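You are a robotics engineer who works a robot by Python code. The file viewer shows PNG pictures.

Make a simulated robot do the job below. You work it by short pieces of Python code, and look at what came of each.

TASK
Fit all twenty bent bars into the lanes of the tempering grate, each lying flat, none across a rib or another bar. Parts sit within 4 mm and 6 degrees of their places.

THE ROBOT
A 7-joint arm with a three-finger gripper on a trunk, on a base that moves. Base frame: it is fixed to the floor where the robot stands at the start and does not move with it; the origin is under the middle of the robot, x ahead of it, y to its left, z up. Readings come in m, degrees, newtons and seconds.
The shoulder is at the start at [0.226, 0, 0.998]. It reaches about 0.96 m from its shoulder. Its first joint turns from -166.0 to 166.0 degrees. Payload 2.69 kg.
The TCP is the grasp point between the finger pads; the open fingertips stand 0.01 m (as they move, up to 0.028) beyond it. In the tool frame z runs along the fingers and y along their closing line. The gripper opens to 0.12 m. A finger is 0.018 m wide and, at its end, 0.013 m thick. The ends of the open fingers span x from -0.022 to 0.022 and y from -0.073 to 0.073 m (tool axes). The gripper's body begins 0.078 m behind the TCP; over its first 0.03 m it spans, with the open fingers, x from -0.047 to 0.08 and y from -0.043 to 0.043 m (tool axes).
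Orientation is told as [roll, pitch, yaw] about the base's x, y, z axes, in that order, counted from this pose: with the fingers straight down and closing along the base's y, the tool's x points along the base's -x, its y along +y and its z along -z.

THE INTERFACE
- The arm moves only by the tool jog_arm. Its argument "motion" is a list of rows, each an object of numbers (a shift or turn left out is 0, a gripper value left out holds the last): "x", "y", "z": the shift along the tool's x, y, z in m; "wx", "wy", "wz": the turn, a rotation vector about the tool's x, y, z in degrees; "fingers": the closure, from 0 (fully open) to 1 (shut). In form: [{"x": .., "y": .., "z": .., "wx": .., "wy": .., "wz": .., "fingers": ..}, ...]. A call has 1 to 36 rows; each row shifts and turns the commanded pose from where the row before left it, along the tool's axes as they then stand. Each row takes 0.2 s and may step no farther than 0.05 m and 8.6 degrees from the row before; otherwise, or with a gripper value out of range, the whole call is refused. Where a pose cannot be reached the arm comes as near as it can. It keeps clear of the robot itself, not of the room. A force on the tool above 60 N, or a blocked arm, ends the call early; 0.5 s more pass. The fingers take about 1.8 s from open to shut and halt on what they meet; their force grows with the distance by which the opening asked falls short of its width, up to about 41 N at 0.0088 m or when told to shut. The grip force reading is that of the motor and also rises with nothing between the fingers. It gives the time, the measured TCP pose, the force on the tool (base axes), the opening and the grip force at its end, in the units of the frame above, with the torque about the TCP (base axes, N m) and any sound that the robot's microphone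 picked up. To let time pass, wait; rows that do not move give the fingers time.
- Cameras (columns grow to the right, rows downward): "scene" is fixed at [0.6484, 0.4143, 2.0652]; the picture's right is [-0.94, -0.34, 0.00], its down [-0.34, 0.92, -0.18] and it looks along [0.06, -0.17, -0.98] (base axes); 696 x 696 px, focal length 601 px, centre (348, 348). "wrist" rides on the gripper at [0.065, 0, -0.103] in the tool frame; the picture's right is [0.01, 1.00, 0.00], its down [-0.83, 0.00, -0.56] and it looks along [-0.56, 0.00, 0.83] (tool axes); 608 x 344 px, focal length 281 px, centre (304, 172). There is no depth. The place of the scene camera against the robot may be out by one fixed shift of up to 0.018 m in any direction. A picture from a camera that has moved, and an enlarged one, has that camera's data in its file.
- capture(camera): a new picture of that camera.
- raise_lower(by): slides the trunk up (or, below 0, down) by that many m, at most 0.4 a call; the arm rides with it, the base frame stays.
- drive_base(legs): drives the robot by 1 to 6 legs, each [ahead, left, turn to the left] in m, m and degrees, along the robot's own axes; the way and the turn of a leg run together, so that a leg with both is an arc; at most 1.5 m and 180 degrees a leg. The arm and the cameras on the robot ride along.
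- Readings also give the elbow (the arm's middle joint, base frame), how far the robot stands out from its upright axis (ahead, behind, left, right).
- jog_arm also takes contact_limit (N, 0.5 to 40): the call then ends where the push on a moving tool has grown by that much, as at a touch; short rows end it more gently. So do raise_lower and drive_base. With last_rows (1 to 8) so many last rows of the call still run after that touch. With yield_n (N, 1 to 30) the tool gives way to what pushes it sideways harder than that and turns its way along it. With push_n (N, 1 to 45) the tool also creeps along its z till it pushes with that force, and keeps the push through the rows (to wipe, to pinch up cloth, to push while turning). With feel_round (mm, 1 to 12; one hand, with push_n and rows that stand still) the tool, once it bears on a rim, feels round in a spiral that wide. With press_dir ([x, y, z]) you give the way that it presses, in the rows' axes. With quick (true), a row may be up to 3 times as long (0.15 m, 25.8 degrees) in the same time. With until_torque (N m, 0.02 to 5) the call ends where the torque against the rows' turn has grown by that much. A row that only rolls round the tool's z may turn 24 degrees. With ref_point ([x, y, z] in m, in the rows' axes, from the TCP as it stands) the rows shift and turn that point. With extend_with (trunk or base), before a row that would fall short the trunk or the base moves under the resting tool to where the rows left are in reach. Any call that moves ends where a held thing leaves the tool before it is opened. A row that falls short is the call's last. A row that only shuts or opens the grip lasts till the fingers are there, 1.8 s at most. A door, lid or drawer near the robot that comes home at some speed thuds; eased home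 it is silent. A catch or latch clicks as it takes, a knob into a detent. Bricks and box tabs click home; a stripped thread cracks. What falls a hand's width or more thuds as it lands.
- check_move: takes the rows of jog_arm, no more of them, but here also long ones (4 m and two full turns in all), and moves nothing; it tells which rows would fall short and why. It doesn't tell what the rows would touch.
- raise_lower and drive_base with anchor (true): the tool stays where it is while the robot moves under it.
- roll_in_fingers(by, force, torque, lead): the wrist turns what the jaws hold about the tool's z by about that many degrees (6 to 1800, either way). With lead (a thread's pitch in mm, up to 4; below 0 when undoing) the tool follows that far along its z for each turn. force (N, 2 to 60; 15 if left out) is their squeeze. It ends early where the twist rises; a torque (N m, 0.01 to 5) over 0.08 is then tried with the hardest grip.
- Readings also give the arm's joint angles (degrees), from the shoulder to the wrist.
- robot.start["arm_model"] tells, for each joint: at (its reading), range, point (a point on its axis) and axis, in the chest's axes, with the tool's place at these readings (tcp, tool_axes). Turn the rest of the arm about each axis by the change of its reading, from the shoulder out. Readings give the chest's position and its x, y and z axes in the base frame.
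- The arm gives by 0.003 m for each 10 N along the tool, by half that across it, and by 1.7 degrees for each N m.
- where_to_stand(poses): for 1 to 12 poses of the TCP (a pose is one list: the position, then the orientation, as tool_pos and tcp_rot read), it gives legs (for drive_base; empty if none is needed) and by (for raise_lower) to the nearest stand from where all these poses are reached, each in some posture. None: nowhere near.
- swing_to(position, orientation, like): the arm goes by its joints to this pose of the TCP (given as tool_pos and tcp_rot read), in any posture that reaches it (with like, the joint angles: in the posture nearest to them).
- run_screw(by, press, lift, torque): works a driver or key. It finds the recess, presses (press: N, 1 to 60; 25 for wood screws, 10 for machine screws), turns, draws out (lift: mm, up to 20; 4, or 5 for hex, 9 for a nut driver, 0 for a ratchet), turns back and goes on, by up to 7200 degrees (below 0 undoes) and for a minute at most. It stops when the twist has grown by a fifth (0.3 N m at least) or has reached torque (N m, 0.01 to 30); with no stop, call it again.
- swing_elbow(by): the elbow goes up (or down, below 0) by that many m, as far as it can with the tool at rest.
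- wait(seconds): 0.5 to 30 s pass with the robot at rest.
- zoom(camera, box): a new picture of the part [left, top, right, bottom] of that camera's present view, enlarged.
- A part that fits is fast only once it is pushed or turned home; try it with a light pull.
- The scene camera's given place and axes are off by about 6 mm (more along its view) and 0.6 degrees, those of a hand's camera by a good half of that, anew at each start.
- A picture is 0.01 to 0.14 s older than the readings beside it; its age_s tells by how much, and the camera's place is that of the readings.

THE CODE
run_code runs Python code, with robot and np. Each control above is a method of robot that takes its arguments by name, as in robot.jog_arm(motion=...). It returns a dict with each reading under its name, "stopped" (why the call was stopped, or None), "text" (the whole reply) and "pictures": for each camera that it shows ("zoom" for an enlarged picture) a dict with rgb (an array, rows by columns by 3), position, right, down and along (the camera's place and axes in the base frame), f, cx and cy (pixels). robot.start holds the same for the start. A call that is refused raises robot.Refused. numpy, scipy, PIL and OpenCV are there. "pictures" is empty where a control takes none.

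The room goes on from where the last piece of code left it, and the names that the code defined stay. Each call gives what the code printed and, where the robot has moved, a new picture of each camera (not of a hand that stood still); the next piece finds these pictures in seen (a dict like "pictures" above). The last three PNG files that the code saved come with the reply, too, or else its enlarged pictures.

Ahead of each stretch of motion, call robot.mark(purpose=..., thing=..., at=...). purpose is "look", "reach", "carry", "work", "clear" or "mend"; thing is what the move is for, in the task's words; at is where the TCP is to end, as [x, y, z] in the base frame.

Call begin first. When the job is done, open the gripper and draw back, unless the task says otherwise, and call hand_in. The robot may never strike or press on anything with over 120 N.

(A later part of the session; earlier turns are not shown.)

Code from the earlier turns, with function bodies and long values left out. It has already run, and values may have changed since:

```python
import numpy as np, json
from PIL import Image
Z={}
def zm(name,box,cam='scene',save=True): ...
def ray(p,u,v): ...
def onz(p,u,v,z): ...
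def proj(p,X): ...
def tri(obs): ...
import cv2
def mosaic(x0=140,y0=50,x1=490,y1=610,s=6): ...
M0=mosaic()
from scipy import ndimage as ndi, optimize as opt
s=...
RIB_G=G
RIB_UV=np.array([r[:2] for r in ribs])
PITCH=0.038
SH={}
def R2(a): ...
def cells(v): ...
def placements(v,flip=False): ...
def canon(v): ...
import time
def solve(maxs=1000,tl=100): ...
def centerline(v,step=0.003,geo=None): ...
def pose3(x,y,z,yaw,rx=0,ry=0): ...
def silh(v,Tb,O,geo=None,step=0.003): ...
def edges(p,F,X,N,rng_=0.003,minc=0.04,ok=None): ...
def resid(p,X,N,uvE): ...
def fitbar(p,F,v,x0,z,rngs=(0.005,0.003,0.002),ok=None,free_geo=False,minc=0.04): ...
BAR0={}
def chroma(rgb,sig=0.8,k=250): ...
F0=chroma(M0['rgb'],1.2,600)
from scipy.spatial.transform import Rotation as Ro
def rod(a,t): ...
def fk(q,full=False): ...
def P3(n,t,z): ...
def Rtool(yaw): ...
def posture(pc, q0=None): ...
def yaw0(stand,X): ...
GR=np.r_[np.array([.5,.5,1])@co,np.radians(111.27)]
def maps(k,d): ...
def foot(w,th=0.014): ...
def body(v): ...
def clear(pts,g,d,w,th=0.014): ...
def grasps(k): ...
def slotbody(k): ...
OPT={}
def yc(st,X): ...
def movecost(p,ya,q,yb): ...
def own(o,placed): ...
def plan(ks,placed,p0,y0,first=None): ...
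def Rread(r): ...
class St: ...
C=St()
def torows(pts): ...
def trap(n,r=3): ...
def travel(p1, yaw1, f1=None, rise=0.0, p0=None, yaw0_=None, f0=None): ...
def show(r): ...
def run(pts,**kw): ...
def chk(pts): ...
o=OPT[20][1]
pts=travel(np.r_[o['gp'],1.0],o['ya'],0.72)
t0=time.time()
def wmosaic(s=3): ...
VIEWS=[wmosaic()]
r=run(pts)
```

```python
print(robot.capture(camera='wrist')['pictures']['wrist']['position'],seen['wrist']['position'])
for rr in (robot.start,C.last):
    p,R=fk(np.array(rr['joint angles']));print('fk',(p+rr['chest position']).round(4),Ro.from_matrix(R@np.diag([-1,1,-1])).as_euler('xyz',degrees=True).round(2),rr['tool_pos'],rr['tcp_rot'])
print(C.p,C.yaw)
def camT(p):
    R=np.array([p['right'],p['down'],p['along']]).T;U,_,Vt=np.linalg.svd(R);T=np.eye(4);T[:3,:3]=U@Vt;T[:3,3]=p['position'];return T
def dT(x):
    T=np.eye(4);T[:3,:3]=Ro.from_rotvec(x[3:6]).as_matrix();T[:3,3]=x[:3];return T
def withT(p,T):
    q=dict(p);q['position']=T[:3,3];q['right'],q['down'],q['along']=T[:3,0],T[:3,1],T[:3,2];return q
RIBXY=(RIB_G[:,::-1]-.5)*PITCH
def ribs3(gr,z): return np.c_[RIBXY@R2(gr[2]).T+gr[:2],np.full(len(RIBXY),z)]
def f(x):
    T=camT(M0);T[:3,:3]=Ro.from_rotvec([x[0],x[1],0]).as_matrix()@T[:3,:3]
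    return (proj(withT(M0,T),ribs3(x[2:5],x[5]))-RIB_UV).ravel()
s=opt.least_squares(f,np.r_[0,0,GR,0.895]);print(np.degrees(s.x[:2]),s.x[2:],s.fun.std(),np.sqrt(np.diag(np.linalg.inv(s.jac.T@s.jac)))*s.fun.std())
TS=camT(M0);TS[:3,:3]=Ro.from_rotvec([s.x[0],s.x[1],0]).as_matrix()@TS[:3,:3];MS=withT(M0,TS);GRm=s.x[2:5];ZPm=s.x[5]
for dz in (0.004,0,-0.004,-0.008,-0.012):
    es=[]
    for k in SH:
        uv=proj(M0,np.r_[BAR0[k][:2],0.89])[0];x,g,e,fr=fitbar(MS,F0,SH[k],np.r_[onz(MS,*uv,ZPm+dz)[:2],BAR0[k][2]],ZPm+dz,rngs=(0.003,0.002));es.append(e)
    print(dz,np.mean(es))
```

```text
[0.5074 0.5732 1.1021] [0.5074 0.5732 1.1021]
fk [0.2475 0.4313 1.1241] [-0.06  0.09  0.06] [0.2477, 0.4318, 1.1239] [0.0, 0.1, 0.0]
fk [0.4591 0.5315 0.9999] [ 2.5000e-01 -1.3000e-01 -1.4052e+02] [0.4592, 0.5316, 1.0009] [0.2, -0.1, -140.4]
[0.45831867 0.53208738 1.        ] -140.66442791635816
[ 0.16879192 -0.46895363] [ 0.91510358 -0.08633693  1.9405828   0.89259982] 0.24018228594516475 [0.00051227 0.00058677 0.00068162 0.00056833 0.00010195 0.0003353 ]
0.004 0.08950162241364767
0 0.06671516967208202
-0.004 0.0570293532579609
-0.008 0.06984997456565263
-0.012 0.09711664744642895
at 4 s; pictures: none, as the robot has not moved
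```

```python
ZBm=ZPm-0.004;BARm={}
for k in SH:
    uv=proj(M0,np.r_[BAR0[k][:2],0.89])[0];BARm[k]=fitbar(MS,F0,SH[k],np.r_[onz(MS,*uv,ZBm)[:2],BAR0[k][2]],ZBm,rngs=(0.003,0.002))[0]
ONTABLE=set(SH)
def fmask(polys,shape=(900,1824)):
    m=np.ones(shape,np.uint8)
    for p in polys: cv2.fillPoly(m,[np.array(p,np.int32)],0)
    m[860:]=0;return m
MASK_PRE=fmask([[(720,338),(815,338),(820,440),(775,610),(740,640),(660,880),(455,880),(590,560),(585,480),(665,465)],[(1000,265),(1100,265),(1150,380),(1240,400),(1240,500),(1400,800),(1560,880),(1080,880),(1020,680),(985,500)]])
MASK_0=fmask([[(100,560),(400,370),(550,380),(550,500),(420,700),(480,880),(200,880)],[(1230,520),(1300,300),(1420,300),(1800,480),(1700,880),(1280,880),(1300,700)]])
def pnp(v,T0,mask,rngs=(0.008,0.005,0.003,0.002),bars=None,dbg=False):
    F=chroma(v['rgb'],1.2,600);T=T0.copy();bars=list(ONTABLE) if bars is None else bars
    for rg in rngs:
        p=withT(v,T);XS=[];NS=[];US=[]
        for k in bars:
            b=BARm[k];X,N=silh(SH[k],pose3(b[0],b[1],ZBm,b[2]),T[:3,3])
            dep=(X-T[:3,3])@T[:3,2]
            if dep.min()<0.05: continue
            uvE,good,d=edges(p,F,X,N,rg,0.05,mask);XS.append(X[good]);NS.append(N[good]);US.append(uvE[good])
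        X,N,U=np.vstack(XS),np.vstack(NS),np.vstack(US)
        f=lambda x: resid(withT(v,T@dT(x)),X+N*x[6],N,U)
        s=opt.least_squares(f,np.zeros(7),loss='soft_l1',f_scale=0.2,x_scale=[1e-3]*3+[3e-3]*3+[1e-4]);T=T@dT(s.x)
    H=s.jac.T@s.jac/(0.2**2*10);cov=np.linalg.inv(H)[:6,:6]
    if dbg:
        im=v['rgb'].copy()
        for u in proj(withT(v,T),X): cv2.circle(im,(int(u[0]),int(u[1])),2,(255,0,0),-1)
        Image.fromarray(im).resize((1216,600)).save(dbg)
    print('pnp n',len(X),'med',np.median(np.abs(s.fun)).round(3),'dr',round(s.x[6]*1e3,2),'sd',(np.sqrt(np.diag(cov))*[1e3,1e3,1e3,57,57,57]).round(2))
    return T,cov
def pnp_pts(v,T0,items):
    X=[];U=[]
    for k,end,uv in items:
        b=BARm[k];e=centerline(SH[k])[2][end][0];X.append(np.r_[R2(b[2])@e+b[:2],ZBm]);U.append(uv)
    s=opt.least_squares(lambda x:np.r_[(proj(withT(v,T0@dT(x)),np.array(X))-U).ravel(),x[3:]*300],np.zeros(6));print(s.fun.round(1));return T0@dT(s.x)
w1=Z['w1'];cv=lambda u,v_:((u-w1['cx'])/w1['f']*VIEWS[0]['f']+VIEWS[0]['cx'],(v_-w1['cy'])/w1['f']*VIEWS[0]['f']+VIEWS[0]['cy'])
T=pnp_pts(VIEWS[0],camT(VIEWS[0]),[(20,1,cv(401,48)),(20,0,cv(450,180)),(15,0,cv(156,147)),(15,1,cv(296,184)),(14,0,cv(89,216)),(19,0,cv(518,269)),(13,0,cv(191,280))])
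VIEWS[0]['Tm'],VIEWS[0]['cov']=pnp(VIEWS[0],T,MASK_0,rngs=(0.005,0.004,0.003),dbg='d0.png')
G0=camT(VIEWS[0])@np.linalg.inv(VIEWS[0]['Tm'])
VIEWS[1]['Tm'],VIEWS[1]['cov']=pnp(VIEWS[1],np.linalg.inv(G0)@camT(VIEWS[1]),MASK_PRE,dbg='d1.png')
for v in VIEWS:
    G=camT(v)@np.linalg.inv(v['Tm']);print((G@np.r_[0.5,0.5,ZBm,1])[:3]-[.5,.5,0],Ro.from_matrix(G[:3,:3]).as_rotvec(degrees=True))
```

```text
[-0.8  1.2 -0.1 -1.9  1.1 -0.8  0.2  0.5 -0.3 -0.4  0.9 -0.4 -0.9  1.8
 -1.  -0.2 -1.5]
pnp n 594 med 0.412 dr 0.53 sd [0.75 0.72 0.57 0.08 0.08 0.03]
pnp n 149 med 0.106 dr 0.24 sd [0.89 1.39 0.92 0.34 0.21 0.11]
[ 0.00237528 -0.00221987  0.87995839] [ 0.00259014  0.36718387 -0.33906683]
[ 4.89718234e-04 -1.57488681e-05  8.79773578e-01] [ 0.12037167  0.12879329 -0.52984991]
at 4 s; pictures: d0.png, d1.png
```

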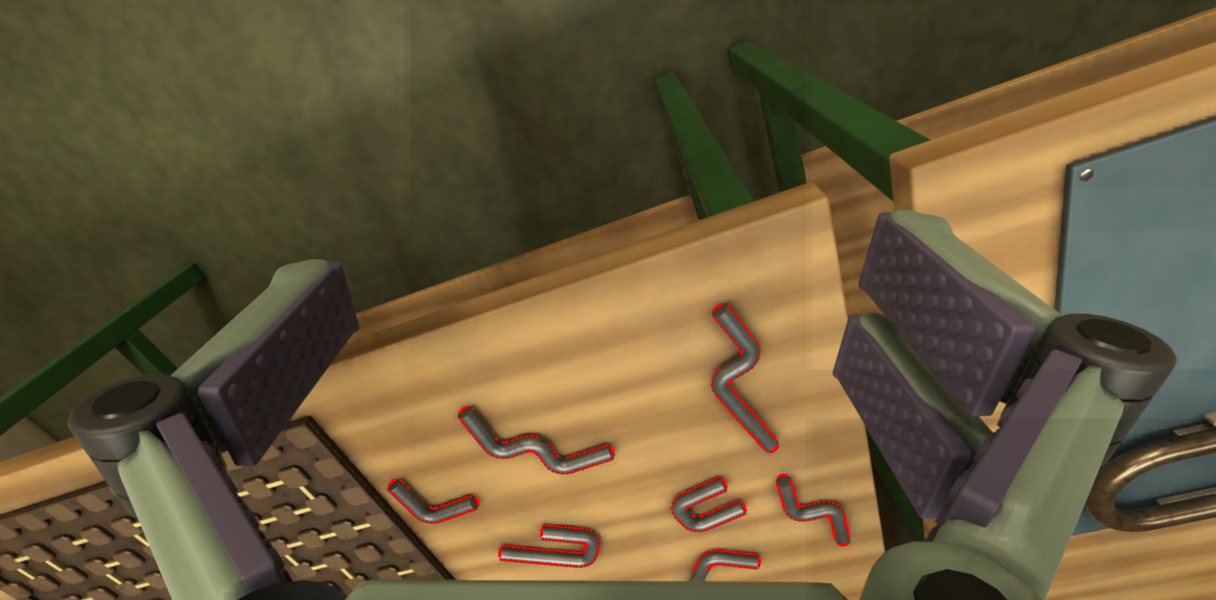

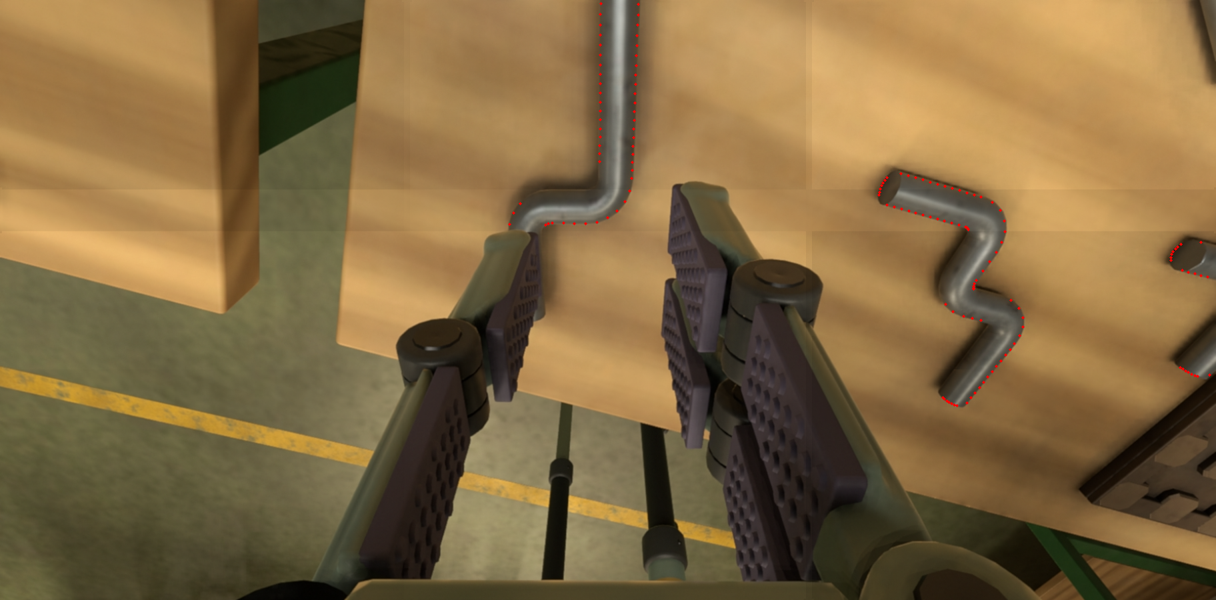

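```python
MOUNT0=np.eye(4);a=np.array([-0.5565,0.003,0.8308]);rt=np.array([0.0045,1,-0.0006]);a/=np.linalg.norm(a);rt-=a*(a@rt);rt/=np.linalg.norm(rt)
MOUNT0[:3,:3]=np.array([rt,np.cross(a,rt),a]).T;MOUNT0[:3,3]=[0.065,0,-0.103]
v=VIEWS[1];w=0.0166
tips=np.array([[.009,-w,.028],[-.009,-w,.028],[.022,w,.028],[.004,w,.028],[-.004,w,.028],[-.022,w,.028]])
uv=proj(withT(v,MOUNT0),tips);print(uv.round(1))
im=cv2.resize(v['rgb'][250:560,700:1120],None,fx=3,fy=3,interpolation=cv2.INTER_CUBIC)
im=(255*(im/255.)**0.7).astype(np.uint8)
for u in uv: cv2.circle(im,(int((u[0]-700)*3),int((u[1]-250)*3)),3,(255,0,0),-1)
Image.fromarray(im).save('t.png')
```

```text
[[ 810.2  357. ]
 [ 816.5  451.6]
 [1015.5  280.7]
 [1007.8  385.4]
 [1004.7  427.3]
 [ 998.3  513. ]]
at 4 s; pictures: t.png
```

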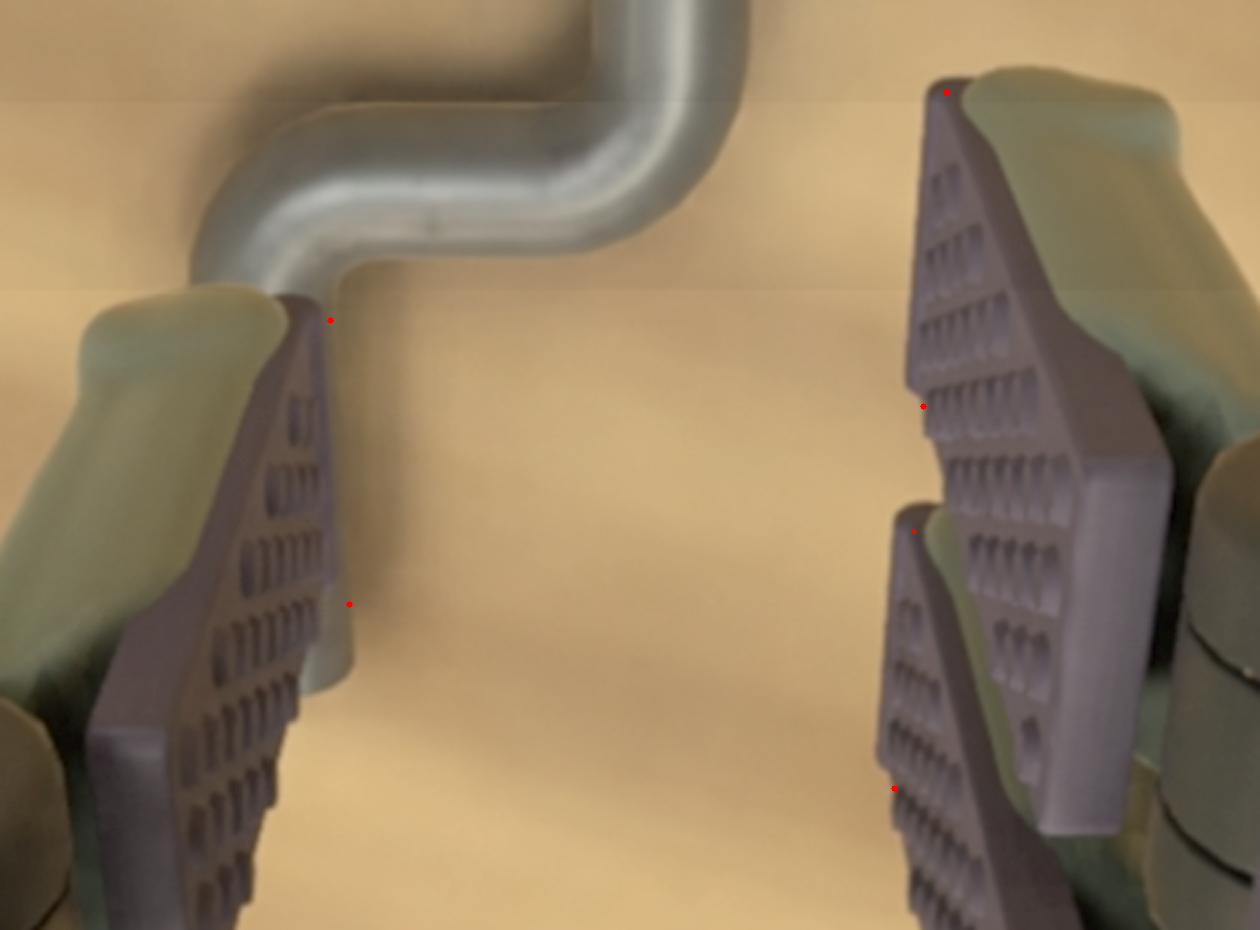

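```python
TIPUV=np.array([[330,292],[338,588],[925,76],[904,392],[895,503],[876,762]])/3+[700,250]
def logT(T): return np.r_[T[:3,3],Ro.from_matrix(T[:3,:3]).as_rotvec()]
def toolT(v):
    # mean of the pose reading and the pose that the picture's data imply
    A=np.eye(4);A[:3,:3]=v['tR'];A[:3,3]=v['tp'];B=camT(v)@np.linalg.inv(MOUNT0)
    return A@dT(0.4*logT(np.linalg.inv(A)@B))
CAL=St();CAL.x=np.zeros(12);CAL.extra=[]
PIV=np.eye(4);PIV[:3,3]=[0.7,0.1,0.88]
def Gof(x): return PIV@dT(x[:6])@np.linalg.inv(PIV)
def bundle(views):
    vs=[v for v in views if 'Tm' in v];Ls=[np.linalg.cholesky(np.linalg.inv(v['cov'])).T for v in vs];TTs=[toolT(v) for v in vs]
    def f(x):
        G=Gof(x);M=MOUNT0@dT(x[6:12]);out=[x[3:5]/np.radians(0.08),x[6:9]/0.0025,x[9:12]/np.radians(0.35),(proj(withT(VIEWS[1],M),tips)-TIPUV).ravel()/3.5]
        for e in CAL.extra: out.append(e(G,M))
        for i,v in enumerate(vs):
            n=x[12+6*i:18+6*i];out.append(n/np.r_[[0.0006]*3,[np.radians(.13)]*3])
            out.append(Ls[i]@logT(np.linalg.inv(v['Tm'])@np.linalg.inv(G)@TTs[i]@dT(n)@M))
        return np.concatenate(out)
    s=opt.least_squares(f,np.r_[CAL.x,np.zeros(6*len(vs))],x_scale=1e-3);CAL.x=s.x[:12];CAL.G=Gof(s.x);CAL.M=MOUNT0@dT(s.x[6:12]);CAL.n=s.x[12:].reshape(-1,6)
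    sd=np.sqrt(np.diag(np.linalg.inv(s.jac.T@s.jac)))[:12];u=np.array([1e3]*3+[57.3]*3)
    print('G',(s.x[:6]*u).round(2),'sd',(sd[:6]*u).round(2));print('M',(s.x[6:12]*u).round(2),'sd',(sd[6:]*u).round(2),'chi2',round(2*s.cost,1),len(s.fun)-len(s.x))
bundle(VIEWS)
def gyaw(): return np.degrees(np.arctan2(CAL.G[1,0],CAL.G[0,0]))
def pickpose(o):
    b=BARm[o['k']];X=(CAL.G@np.r_[R2(b[2])@o['g']+b[:2],ZBm,1])[:3];d=R2(b[2])@o['d'];y=np.degrees(np.arctan2(d[1],d[0]))-180+gyaw()
    return X,(y-o['ya']+180)%360-180+o['ya']
X,y=pickpose(o);print(X,y)
zt=X[2]-0.0064+0.028;print('touch expected',zt)
def line(p1,yaw1,fr,f1=None,p0=None,y0=None):
    p0=C.p.copy() if p0 is None else np.array(p0);y0=C.yaw if y0 is None else y0
    return [(p0+(np.array(p1)-p0)*a,y0+(yaw1-y0)*a,f1) for a in fr]
robot.mark(purpose='reach',thing='bent bar',at=[float(X[0]),float(X[1]),float(zt+0.003)])
r=run(line(np.r_[X[:2],zt+0.006],y,[.15,.42,.69,.89,1.],0.74))
r=run(line(np.r_[X[:2],zt-0.005],y,np.arange(1,12)/11),contact_limit=2.5)
print(fk(np.array(r['joint angles']))[0]+r['chest position'])
```

```text
G [ 1.49 -1.14 -4.5   0.    0.05 -0.17] sd [1.51 1.3  1.28 0.07 0.07 0.22]
M [ 0.54  1.07 -3.14 -0.22  0.13 -0.16] sd [0.46 0.45 1.   0.13 0.14 0.19] chi2 7.3 20
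[0.47073125 0.53518541 0.8843215 ] -140.7333388965201
touch expected 0.9059214962540959
t 5.9 pos [0.47, 0.536, 0.9124] err [-0.7  0.8  0.5] rot [0.2, -0.1, -140.4] F [0.2, -0.2, -0.9] open 0.0306 0.0 q [-25.8, 111.9, -94.6, 77.1, -67.7, 90.9, 62.5] 
t 7.6 pos [0.47, 0.5358, 0.908] err [0. 0. 0.] rot [0.2, -0.1, -140.4] F [0.5, 1.0, 0.7] open 0.0306 0.1 q [-25.7, 111.7, -94.7, 77.3, -67.9, 90.6, 62.5] STOP stopped in row 6: the force on the tool changed by as much as was asked; the commanded pose now lies on the row's line, as far along as the tool got
time_s: 7.6
tool_pos: [0.47, 0.5358, 0.908]
tcp_rot: [0.2, -0.1, -140.4]
force: [0.5, 1.0, 0.7]
torque: [0.03, 0.04, 0.01]
opening: 0.0306
gripper_force: 0.1
joint angles: [-25.7, 111.7, -94.7, 77.3, -67.9, 90.6, 62.5]
elbow: [0.514, 0.1774, 1.1281]
joints allow a turn about the tool's z of: [110.0, -230.0]
trunk travel left (down, up): [-0.575, 0.038]
robot x, y, heading: [0.0014, -0.0011, -0.1]
stands out: [0.586, 0.306, 0.6, 0.306]
chest position: [0.126, 0.0004, 0.9981]
chest axes: [[1.0, 0.0, 0.0], [0.0, 1.0, 0.0], [0.0, 0.0, 1.0]]
stopped in row 6: the force on the tool changed by as much as was asked; the commanded pose now lies on the row's line, as far along as the tool got
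[0.46967897 0.53550189 0.90898853]
at 8 s; pictures: scene, wrist
```

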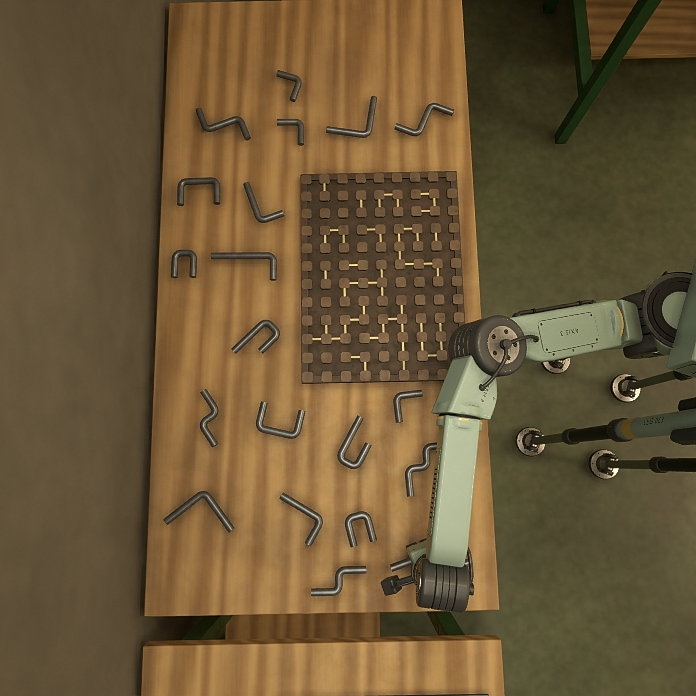

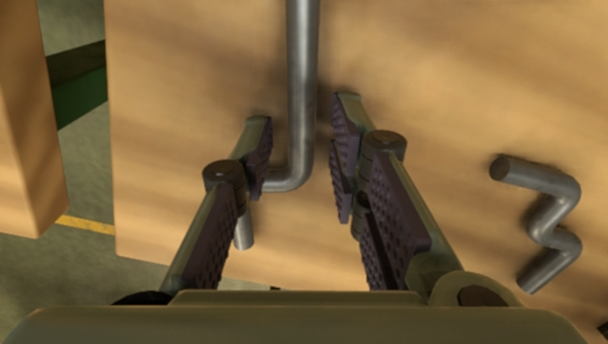

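```python
MASK_PRE=fmask([[(720,338),(822,338),(828,440),(790,610),(745,640),(665,880),(455,880),(590,560),(585,480),(665,465)],[(990,265),(1100,265),(1150,380),(1240,400),(1240,500),(1400,800),(1560,880),(1070,880),(1010,680),(975,500)]])
def addview(mask=None,dbg=False):
    v=wmosaic();VIEWS.append(v)
    v['Tm'],v['cov']=pnp(v,np.linalg.inv(CAL.G)@toolT(v)@CAL.M,MASK_PRE if mask is None else mask,rngs=(0.005,0.003,0.002),dbg=dbg);return v
v=addview(dbg='d.png')
Tt=v['Tm']@np.linalg.inv(CAL.M);print('tcp above bar centre',Tt[2,3]-ZBm)
b=BARm[20];print('grip point in tool',(np.linalg.inv(Tt)@np.r_[R2(b[2])@o['g']+b[:2],ZBm,1]).round(4))
bundle(VIEWS);print(pickpose(o),toolT(v)[:3,3])
```

```text
pnp n 103 med 0.077 dr 0.17 sd [0.41 1.14 0.64 0.36 0.16 0.09]
tcp above bar centre 0.02358512239255961
grip point in tool [-1.00e-04 -2.00e-04  2.36e-02  1.00e+00]
G [ 1.72 -0.5  -4.28 -0.    0.06 -0.09] sd [1.41 1.09 1.16 0.06 0.07 0.2 ]
M [ 0.52  1.12 -3.39 -0.22  0.15 -0.25] sd [0.44 0.44 0.93 0.12 0.13 0.17] chi2 9.1 26
(array([0.47035115, 0.5355109 , 0.88452942]), np.float64(-140.65407179715385)) [0.46997255 0.53572066 0.90788006]
at 8 s; pictures: d.png
```

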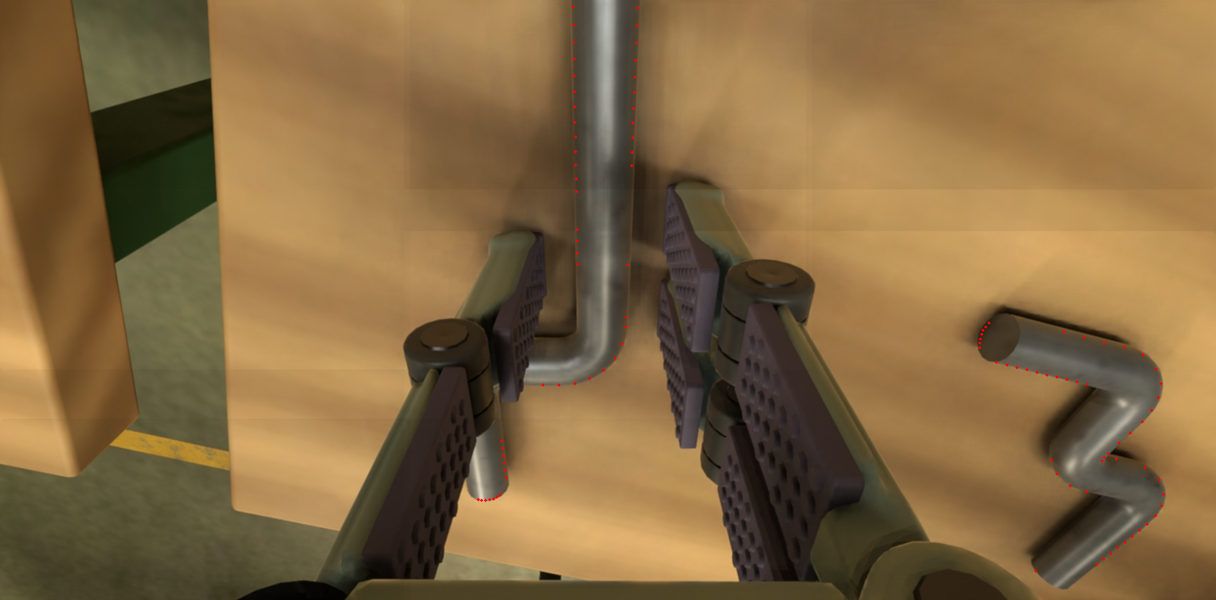

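```python
C.p=np.r_[X[:2],0.908];C.yaw=y;C.R=Rtool(y)
ZG=0.9095
robot.mark(purpose='reach',thing='bent bar',at=[float(X[0]),float(X[1]),ZG])
P=np.r_[X[:2],ZG]
r=run([(P,y,0.78),(P,y,1.0),(P,y,1.0)])
def putpose(o):
    oo,a=o['slot'];gg=R2(a)@o['g']+oo;dg=R2(a)@o['d'];X=(CAL.G@np.r_[R2(GRm[2])@gg+GRm[:2],ZPm,1])[:3];d=R2(GRm[2])@dg
    y=np.degrees(np.arctan2(d[1],d[0]))-180+gyaw();return X,(y-o['yb']+180)%360-180+o['yb']
Xp,yp=putpose(o);print(Xp,yp)
if 0.008<r['opening']<0.015:
    robot.mark(purpose='carry',thing='bent bar',at=[float(Xp[0]),float(Xp[1]),0.917])
    r=run(line(P+[0,0,0.03],y,[.2,.6,1.],1.0))
v=wmosaic();Image.fromarray(v['rgb'][:,400:1400]).save('w.png');VH=v
```

```text
t 8.8 pos [0.4708, 0.5346, 0.9105] err [ 0.1 -0.6  1. ] rot [0.2, -0.1, -140.4] F [0.0, -0.1, 0.0] open 0.014 40.1 q [-25.7, 111.8, -94.6, 77.1, -67.8, 90.7, 62.5] 
[0.82432004 0.15185992 0.88819051] -68.90147687056603
t 9.8 pos [0.4707, 0.5341, 0.9395] err [-0.  -1.1  0. ] rot [0.2, 0.0, -140.5] F [0.3, 0.6, -2.3] open 0.014 40.5 q [-26.2, 113.8, -93.2, 75.0, -66.3, 93.3, 61.6]
at 10 s; pictures: scene, wrist, w.png
```

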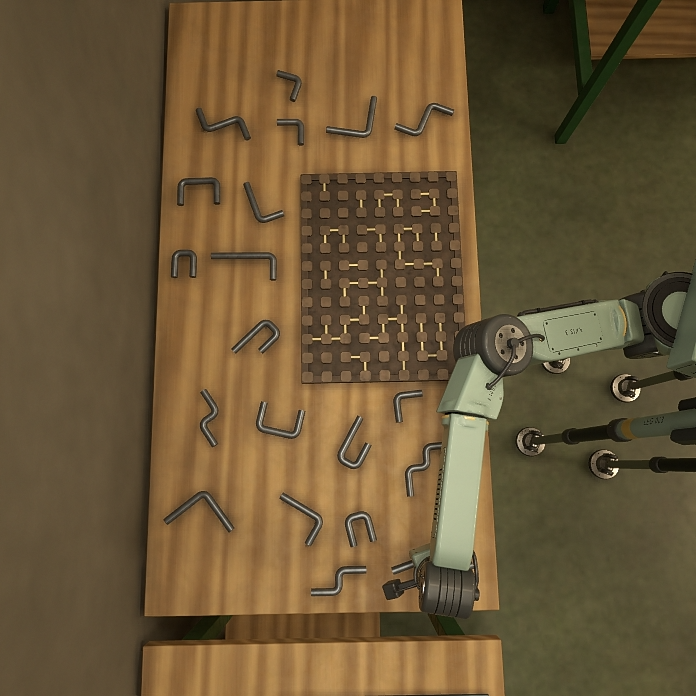

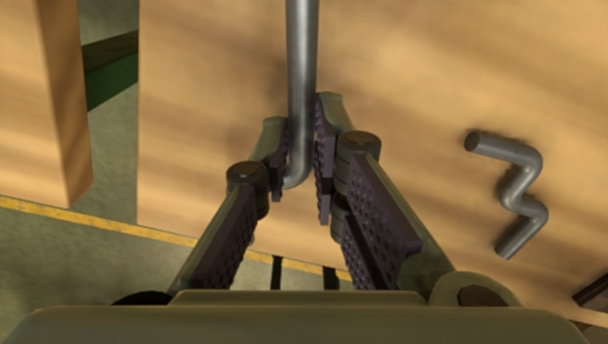

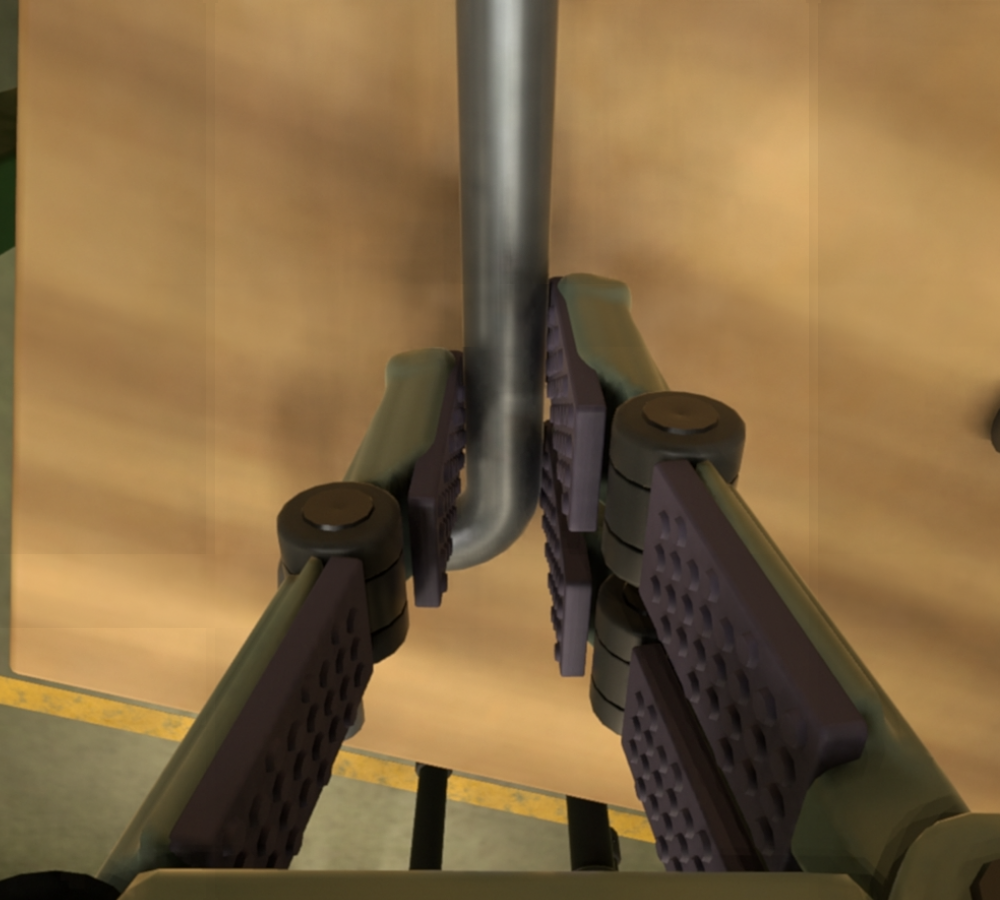

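```python
def arc(p1,yaw1,f1=None,up=0.0,top=0.965,f0=None,p0=None,y0=None):
    # optional short straight rise, then one arched move that turns (and sets the fingers) on the way
    p0=C.p.copy() if p0 is None else np.array(p0,float);y0=C.yaw if y0 is None else y0;f0=C.f if f0 is None else f0;p1=np.array(p1,float);pts=[]
    if up>0:
        for a in (0.25,1.0): pts.append((p0+[0,0,up*a],y0,f0))
    zs=p0[2]+up
    for n in range(4,60):
        s=trap(n);m=np.diff(np.r_[0,s]).max()
        if m*np.linalg.norm((p1-p0)[:2])<=0.047 and m*abs(yaw1-y0)<=8.4: break
    for i,a in enumerate(s):
        q=p0+(p1-p0)*a;u=(i+1)
        z=zs+(top-zs)*(1-max(0,1-u/3)**2);k=n-u;z=min(z,p1[2]+(top-p1[2])*(1-max(0,1-k/3)**2)) if p1[2]<top else z+(p1[2]-top)*a
        q[2]=z;pts.append((q,y0+(yaw1-y0)*a,f0 if f1 is None else f0+(f1-f0)*min(1,u/max(2,0.6*n))))
    return pts
pts=arc(np.r_[Xp[:2],0.94],yp,top=0.96);print(len(pts),chk(pts))
r=run(pts)
v=wmosaic();Image.fromarray(v['rgb']).save('w.png')
```

```text
14 every row is in reach
t 12.9 pos [0.8251, 0.1514, 0.9415] err [ 0.8 -0.5  1.5] rot [0.0, 0.0, -68.9] F [0.2, 0.2, -1.9] open 0.014 41.4 q [19.5, 103.7, -81.4, 65.5, -80.8, 103.5, -63.1]
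at 13 s; pictures: scene, wrist, w.png
```

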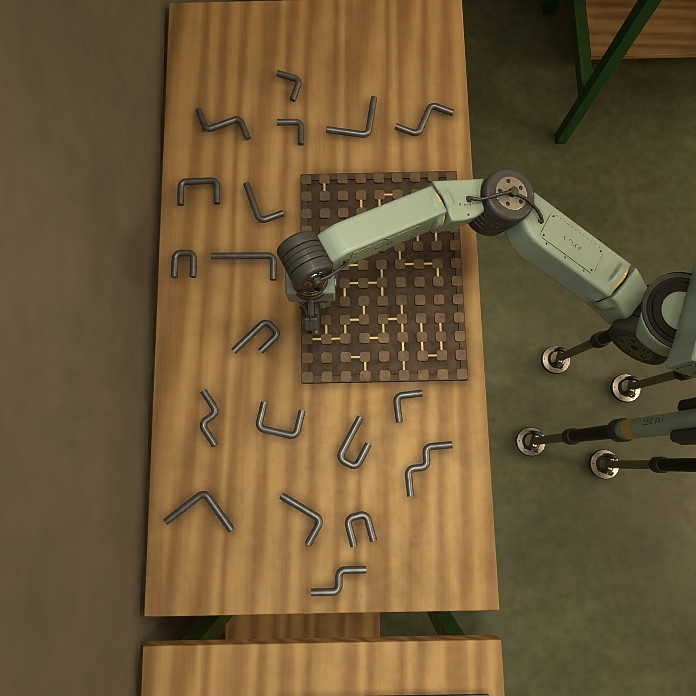

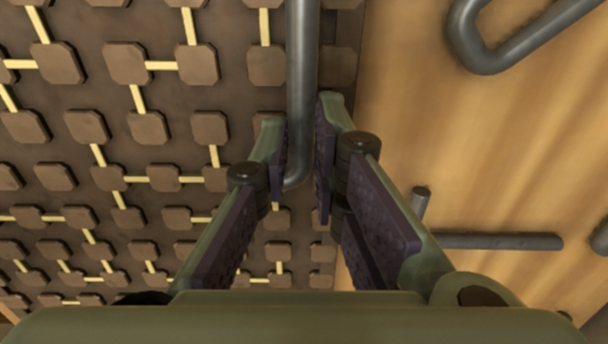

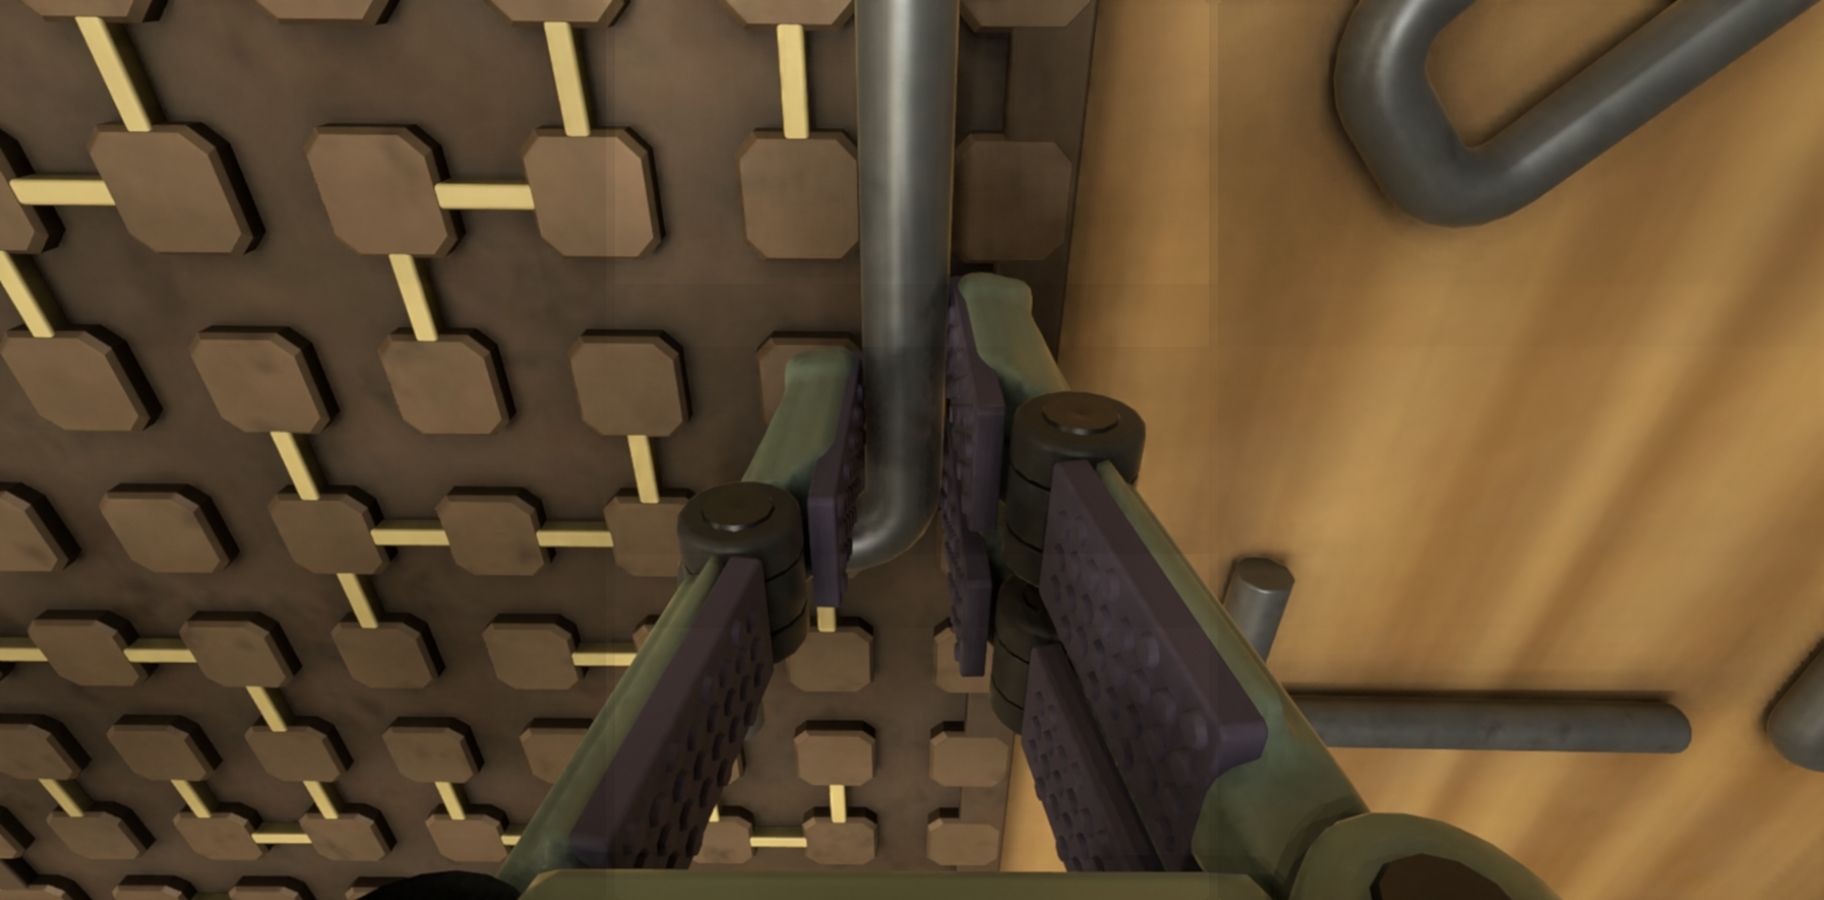

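```python
MASK_HOLD=fmask([[(780,340),(868,340),(868,520),(845,615),(812,615),(770,700),(700,880),(485,880),(670,560),(670,480),(740,470)],[(940,265),(1040,265),(1085,385),(1152,400),(1152,500),(1380,800),(1570,880),(1040,880),(985,700),(950,680),(935,500)]])
RIBDIR=np.array([[1,0] if (g[1]%1)>0.2 else [0,1] for g in RIB_G],float)  # long axis in grate frame
def ribquads(L=0.0172,W=0.0043):
    n=RIBDIR[:,::-1];Q=RIBXY[:,None]+np.stack([RIBDIR*a*L/2+n*b*W/2 for a,b in((1,1),(1,-1),(-1,-1),(-1,1))],1)
    return np.concatenate([Q@R2(GRm[2]).T+GRm[:2],np.full((48,4,1),ZPm)],2)
def qcen(uv):
    x,y=uv[...,0],uv[...,1];x2,y2=np.roll(x,-1,-1),np.roll(y,-1,-1);c=x*y2-x2*y;A=c.sum(-1)/2
    return np.stack([((x+x2)*c).sum(-1)/(6*A),((y+y2)*c).sum(-1)/(6*A)],-1),np.abs(A)
def ribobs(v,T,tol=0.006):
    Q=ribquads();p=withT(v,T);uv=proj(p,Q.reshape(-1,3)).reshape(48,4,2);c,A=qcen(uv);dep=(Q.mean(1)-T[:3,3])@T[:3,2]
    g=cv2.GaussianBlur(v['rgb'].astype(np.float32),(0,0),0.8)[...,1];H,W=g.shape;out=[]
    for i in range(48):
        m=tol*v['f']/max(dep[i],1e-3);lo=(uv[i].min(0)-m).astype(int);hi=(uv[i].max(0)+m).astype(int)
        if dep[i]<0.05 or (uv[i].min(0)<2).any() or uv[i][:,0].max()>W-2 or uv[i][:,1].max()>H-32: continue
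        lo=np.maximum(lo,0);sub=g[lo[1]:hi[1],lo[0]:hi[0]];top=np.percentile(sub,99.5);bg=np.percentile(sub,60)
        if top<bg*1.35: continue
        lab,n=ndi.label(sub>bg+(top-bg)*0.55);best=None
        for j in range(1,n+1):
            mm=lab==j;a=mm.sum()
            if not 0.8<a/A[i]<1.2: continue
            cy,cx=ndi.center_of_mass(mm);cc=np.array([cx+lo[0]+.5,cy+lo[1]+.5]);d=np.linalg.norm(cc-c[i])
            if d<m and (best is None or d<best[0]): best=(d,cc,a/A[i])
        if best: out.append((i,best[1],best[2]))
    return out
def pnp_rib(v,T,quiet=False):
    for tol in (0.008,0.003):
        ob=ribobs(v,T,tol);I=[o_[0] for o_ in ob];U=np.array([o_[1] for o_ in ob]);Q=ribquads()[I]
        f=lambda x:(qcen(proj(withT(v,T@dT(x)),Q.reshape(-1,3)).reshape(-1,4,2))[0]-U).ravel()
        s=opt.least_squares(lambda x:np.r_[f(x),x[3:]*30],np.zeros(6),loss='soft_l1',f_scale=0.4,x_scale=1e-3);T=T@dT(s.x)
    cov=np.linalg.inv(s.jac.T@s.jac/0.8**2)
    if not quiet: print('ribs',len(I),'med px',np.median(np.abs(s.fun)).round(2),'area',np.median([o_[2] for o_ in ob]).round(2),'sd',(np.sqrt(np.diag(cov))*[1e3,1e3,1e3,57,57,57]).round(2))
    return T,cov
def nominal_hold(o,z):
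    # bar frame in tool frame
    d=np.r_[o['d'],0];Tt=np.eye(4);Tt[:3,:3]=np.array([d,np.cross([0,0,-1],d),[0,0,-1]]).T;Tt[:3,3]=np.r_[o['g'],z];return np.linalg.inv(Tt)
def inhand(v,o,z,dbg=None,minc=0.025):
    p=withT(v,CAL.M);F=chroma(v['rgb'],1.5,100);H0=nominal_hold(o,z);x=np.zeros(7);piv=np.eye(4);piv[2,3]=z
    Hof=lambda x:piv@dT(x)@np.linalg.inv(piv)@H0
    for rg in (0.003,0.002,0.0015):
        X,N=silh(SH[o['k']],Hof(x),CAL.M[:3,3],step=0.002);uvE,good,d=edges(p,F,X,N,rg,minc,MASK_HOLD)
        def f(x):
            X,N=silh(SH[o['k']],Hof(x),CAL.M[:3,3],step=0.002)
            return np.r_[resid(p,X+N*x[6],N,uvE)[good]/3,x[0]/0.02,x[1]/0.02,x[2]/0.004,np.degrees(x[3:5])/20,np.degrees(x[5])/20,(x[6]-0.0003)/0.001]
        s=opt.least_squares(f,x,loss='soft_l1',f_scale=0.07,x_scale=1e-3);x=s.x
    sd=np.sqrt(np.diag(np.linalg.inv(s.jac.T@s.jac)))*0.07;u=np.array([1e3]*3+[57.3]*3+[1e3])
    print('inhand',(x*u).round(2),'sd',(sd*u).round(2),'n',good.sum(),'med',(np.median(np.abs(s.fun))*3).round(2))
    if dbg:
        im=v['rgb'].copy();X,N=silh(SH[o['k']],Hof(x),CAL.M[:3,3],step=0.002)
        for q,g in zip(proj(p,X),good): cv2.circle(im,(int(q[0]),int(q[1])),2,(255,0,0) if g else (0,200,255),-1)
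        Image.fromarray(im[:,412:1412]).resize((667,600)).save(dbg)
    return x,Hof(x),sd
VIEWS.append(v);v['Tm'],v['cov']=pnp_rib(v,np.linalg.inv(CAL.G)@toolT(v)@CAL.M)
bundle(VIEWS)
x,H,sd=inhand(VH,o,0.0251);x,H,sd=inhand(v,o,0.0251,'d.png')
def slotT(o):
    oo,a=o['slot'];q=R2(GRm[2])@oo+GRm[:2];return pose3(q[0],q[1],ZPm,GRm[2]+a)
def put_error(v,o,H):
    # where the held bar would land if the tool went straight down: per-cell offsets in the map (mm)
    Tt=v['Tm']@np.linalg.inv(CAL.M);c=np.c_[cells(SH[o['k']])*PITCH,np.zeros(len(cells(SH[o['k']]))),np.ones(len(cells(SH[o['k']])))]
    A=(c@(Tt@H).T)[:,:3];B=(c@slotT(o).T)[:,:3];return A,B,Tt
A,B,Tt=put_error(v,o,H);print(((A-B)*1e3).round(2),Tt[2,3]-ZPm,Tt[:3,2])
```

```text
ribs 20 med px 0.28 area 0.88 sd [0.27 0.33 0.25 0.08 0.08 0.06]
G [ 1.81 -0.77 -3.3  -0.04  0.01 -0.12] sd [0.53 0.44 0.97 0.06 0.06 0.07]
M [ 0.57  1.2  -3.85 -0.2   0.13 -0.21] sd [0.31 0.4  0.88 0.1  0.09 0.09] chi2 13.2 32
inhand [ 0.34 -0.22  0.06  0.11  0.08  0.18  0.14] sd [0.55 0.1  0.29 1.36 1.22 0.14 0.04] n 46 med 0.03
inhand [ 0.73 -0.53  0.07 -0.   -0.57  0.42  0.21] sd [0.59 0.11 0.29 1.38 1.35 0.16 0.05] n 45 med 0.06
[[-0.33  1.35 25.88]
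 [-0.59  1.25 26.19]
 [-0.85  1.16 26.51]
 [-0.95  1.42 26.59]
 [-1.21  1.32 26.9 ]] 0.05144520577576772 [-2.56209593e-03  7.70003805e-04 -9.99996421e-01]
at 13 s; pictures: d.png
```

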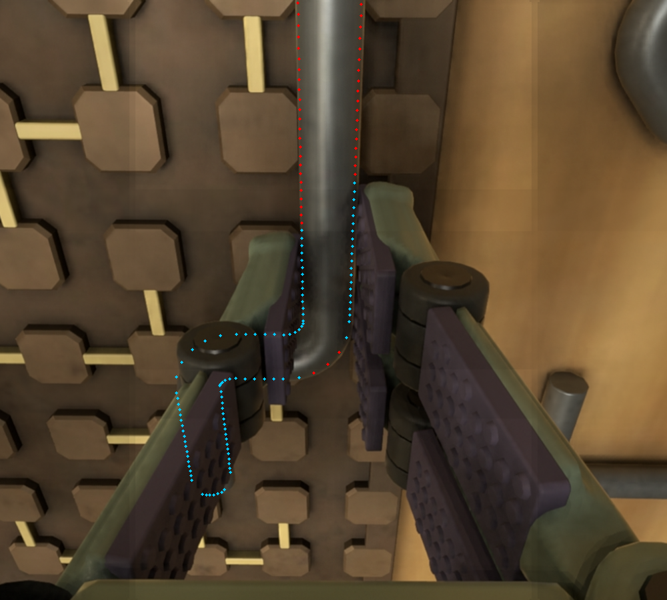

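```python
def correction(A,B,Tt):
    a=A[:,:2]-A[:,:2].mean(0);b=B[:,:2]-B[:,:2].mean(0);th=np.arctan2((a[:,0]*b[:,1]-a[:,1]*b[:,0]).sum(),(a*b).sum())
    t=Tt[:2,3];tn=R2(th)@(t-A[:,:2].mean(0))+B[:,:2].mean(0);return CAL.G[:2,:2]@(tn-t),np.degrees(th)
x1,H1,_=inhand(VH,o,0.0251)
A,B,Tt=put_error(v,o,H1);dxy,dy=correction(A,B,Tt);print(dxy,dy)
P=np.r_[C.p[:2]+dxy,0.922];yp=C.yaw+dy
robot.mark(purpose='carry',thing='bent bar',at=[float(P[0]),float(P[1]),0.919])
r=run(line(P,yp,[.35,.8,1.]))
r=run(line(np.r_[P[:2],0.916],yp,np.arange(1,7)/6),contact_limit=2.5)
v=wmosaic();Tm,cov=pnp_rib(v,np.linalg.inv(CAL.G)@toolT(v)@CAL.M);v['Tm'],v['cov']=Tm,cov;VIEWS.append(v)
x,H,sd=inhand(v,o,0.0251,'d.png');A,B,Tt=put_error(v,o,H);print(((A-B)*1e3).round(2),Tt[2,3]-ZPm)
```

```text
inhand [ 0.34 -0.22  0.06  0.11  0.08  0.18  0.14] sd [0.55 0.1  0.29 1.36 1.22 0.14 0.04] n 46 med 0.03
[ 0.00023031 -0.00097446] 0.18398888363567345
t 13.8 pos [0.8261, 0.1509, 0.9232] err [1.5 0.  1.2] rot [0.0, 0.0, -68.9] F [0.2, 0.0, -2.6] open 0.014 41.4 q [20.3, 102.4, -82.1, 67.1, -81.4, 102.0, -62.5] 
t 15.6 pos [0.825, 0.1527, 0.9188] err [0. 0. 0.] rot [0.0, 0.0, -68.9] F [-0.8, 0.6, -2.1] open 0.014 40.8 q [20.5, 102.1, -82.2, 67.6, -81.6, 101.7, -62.3] STOP stopped in row 6: the force on the tool changed by as much as was asked; the commanded pose now lies on the row's line, as far along as the tool got
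time_s: 15.6
tool_pos: [0.825, 0.1527, 0.9188]
tcp_rot: [0.0, 0.0, -68.9]
force: [-0.8, 0.6, -2.1]
torque: [0.04, 0.0, 0.0]
opening: 0.014
gripper_force: 40.8
joint angles: [20.5, 102.1, -82.2, 67.6, -81.6, 101.7, -62.3]
elbow: [0.5678, -0.0872, 1.078]
joints allow a turn about the tool's z of: [240.0, -110.0]
trunk travel left (down, up): [-0.574, 0.039]
robot x, y, heading: [0.0014, -0.0011, -0.1]
stands out: [0.876, 0.306, 0.306, 0.306]
chest position: [0.126, -0.0, 0.9971]
chest axes: [[1.0, 0.0, -0.0002], [0.0, 1.0, 0.0], [0.0002, 0.0, 1.0]]
stopped in row 6: the force on the tool changed by as much as was asked; the commanded pose now lies on the row's line, as far along as the tool got
ribs 12 med px 0.21 area 0.87 sd [0.42 0.51 0.34 0.18 0.14 0.09]
inhand [ 0.37 -0.61  0.05 -0.1  -0.63  0.58  0.25] sd [0.66 0.13 0.28 1.4  1.35 0.18 0.05] n 43 med 0.09
[[-0.29 -0.27  4.24]
 [-0.69 -0.42  4.57]
 [-1.09 -0.57  4.91]
 [-1.24 -0.17  4.97]
 [-1.64 -0.32  5.31]] 0.029802961350973156
at 16 s; pictures: scene, wrist, d.png
```

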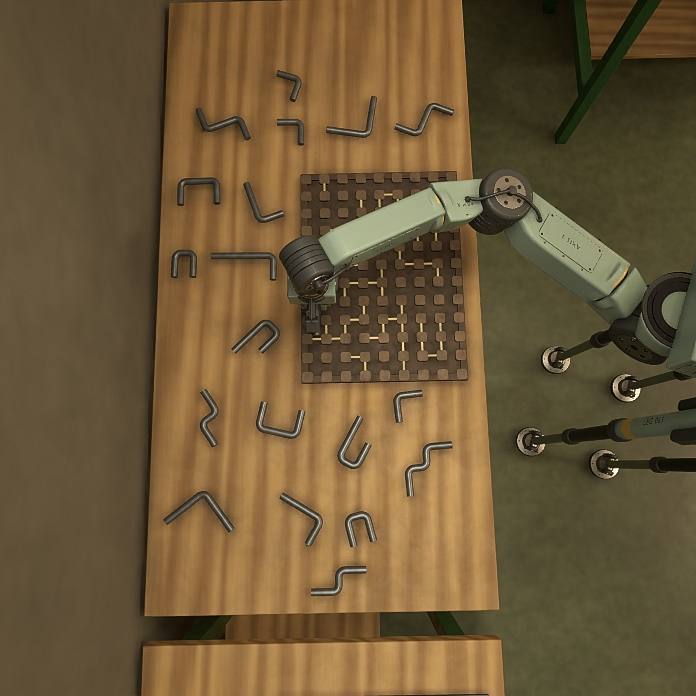

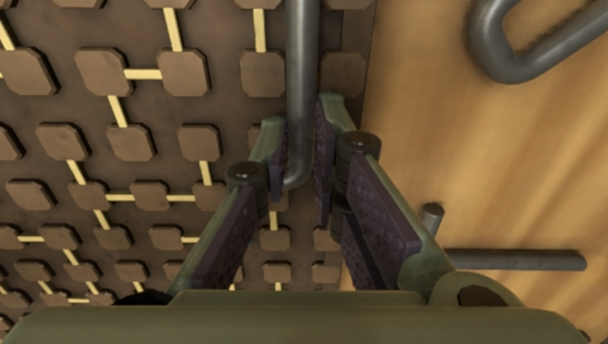

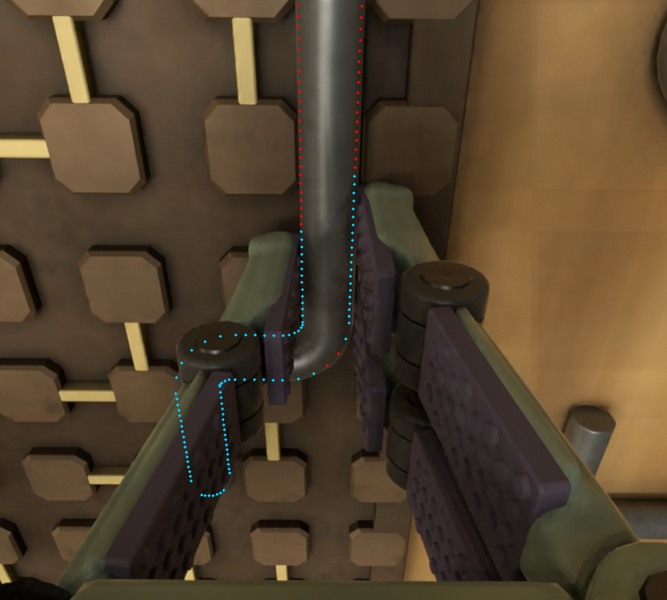

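```python
C.p=np.r_[P[:2],0.9182];C.yaw=yp;C.R=Rtool(yp)
robot.mark(purpose='clear',thing='bent bar',at=[float(P[0]),float(P[1]),0.945])
Q=C.p+[0,0,0.0005]
r=run([(Q,yp,0.82),(Q,yp,0.82),(Q,yp,0.82)]);print(r['text'][-200:])
v=wmosaic();Image.fromarray(v['rgb'][:,400:1400]).resize((667,600)).save('w.png')
```

```text
t 16.5 pos [0.8248, 0.1527, 0.9193] err [0.2 1.8 0.6] rot [0.1, 0.0, -68.7] F [-0.1, -0.3, -0.2] open 0.021 0.1 q [20.5, 102.1, -82.2, 67.6, -81.6, 101.7, -62.6] 
574, 0.039]
robot x, y, heading: [0.0014, -0.0011, -0.1]
stands out: [0.876, 0.306, 0.306, 0.306]
chest position: [0.1259, -0.0, 0.9971]
chest axes: [[1.0, 0.0, 0.0], [0.0, 1.0, 0.0], [0.0, 0.0, 1.0]]
at 17 s; pictures: scene, wrist, w.png
```

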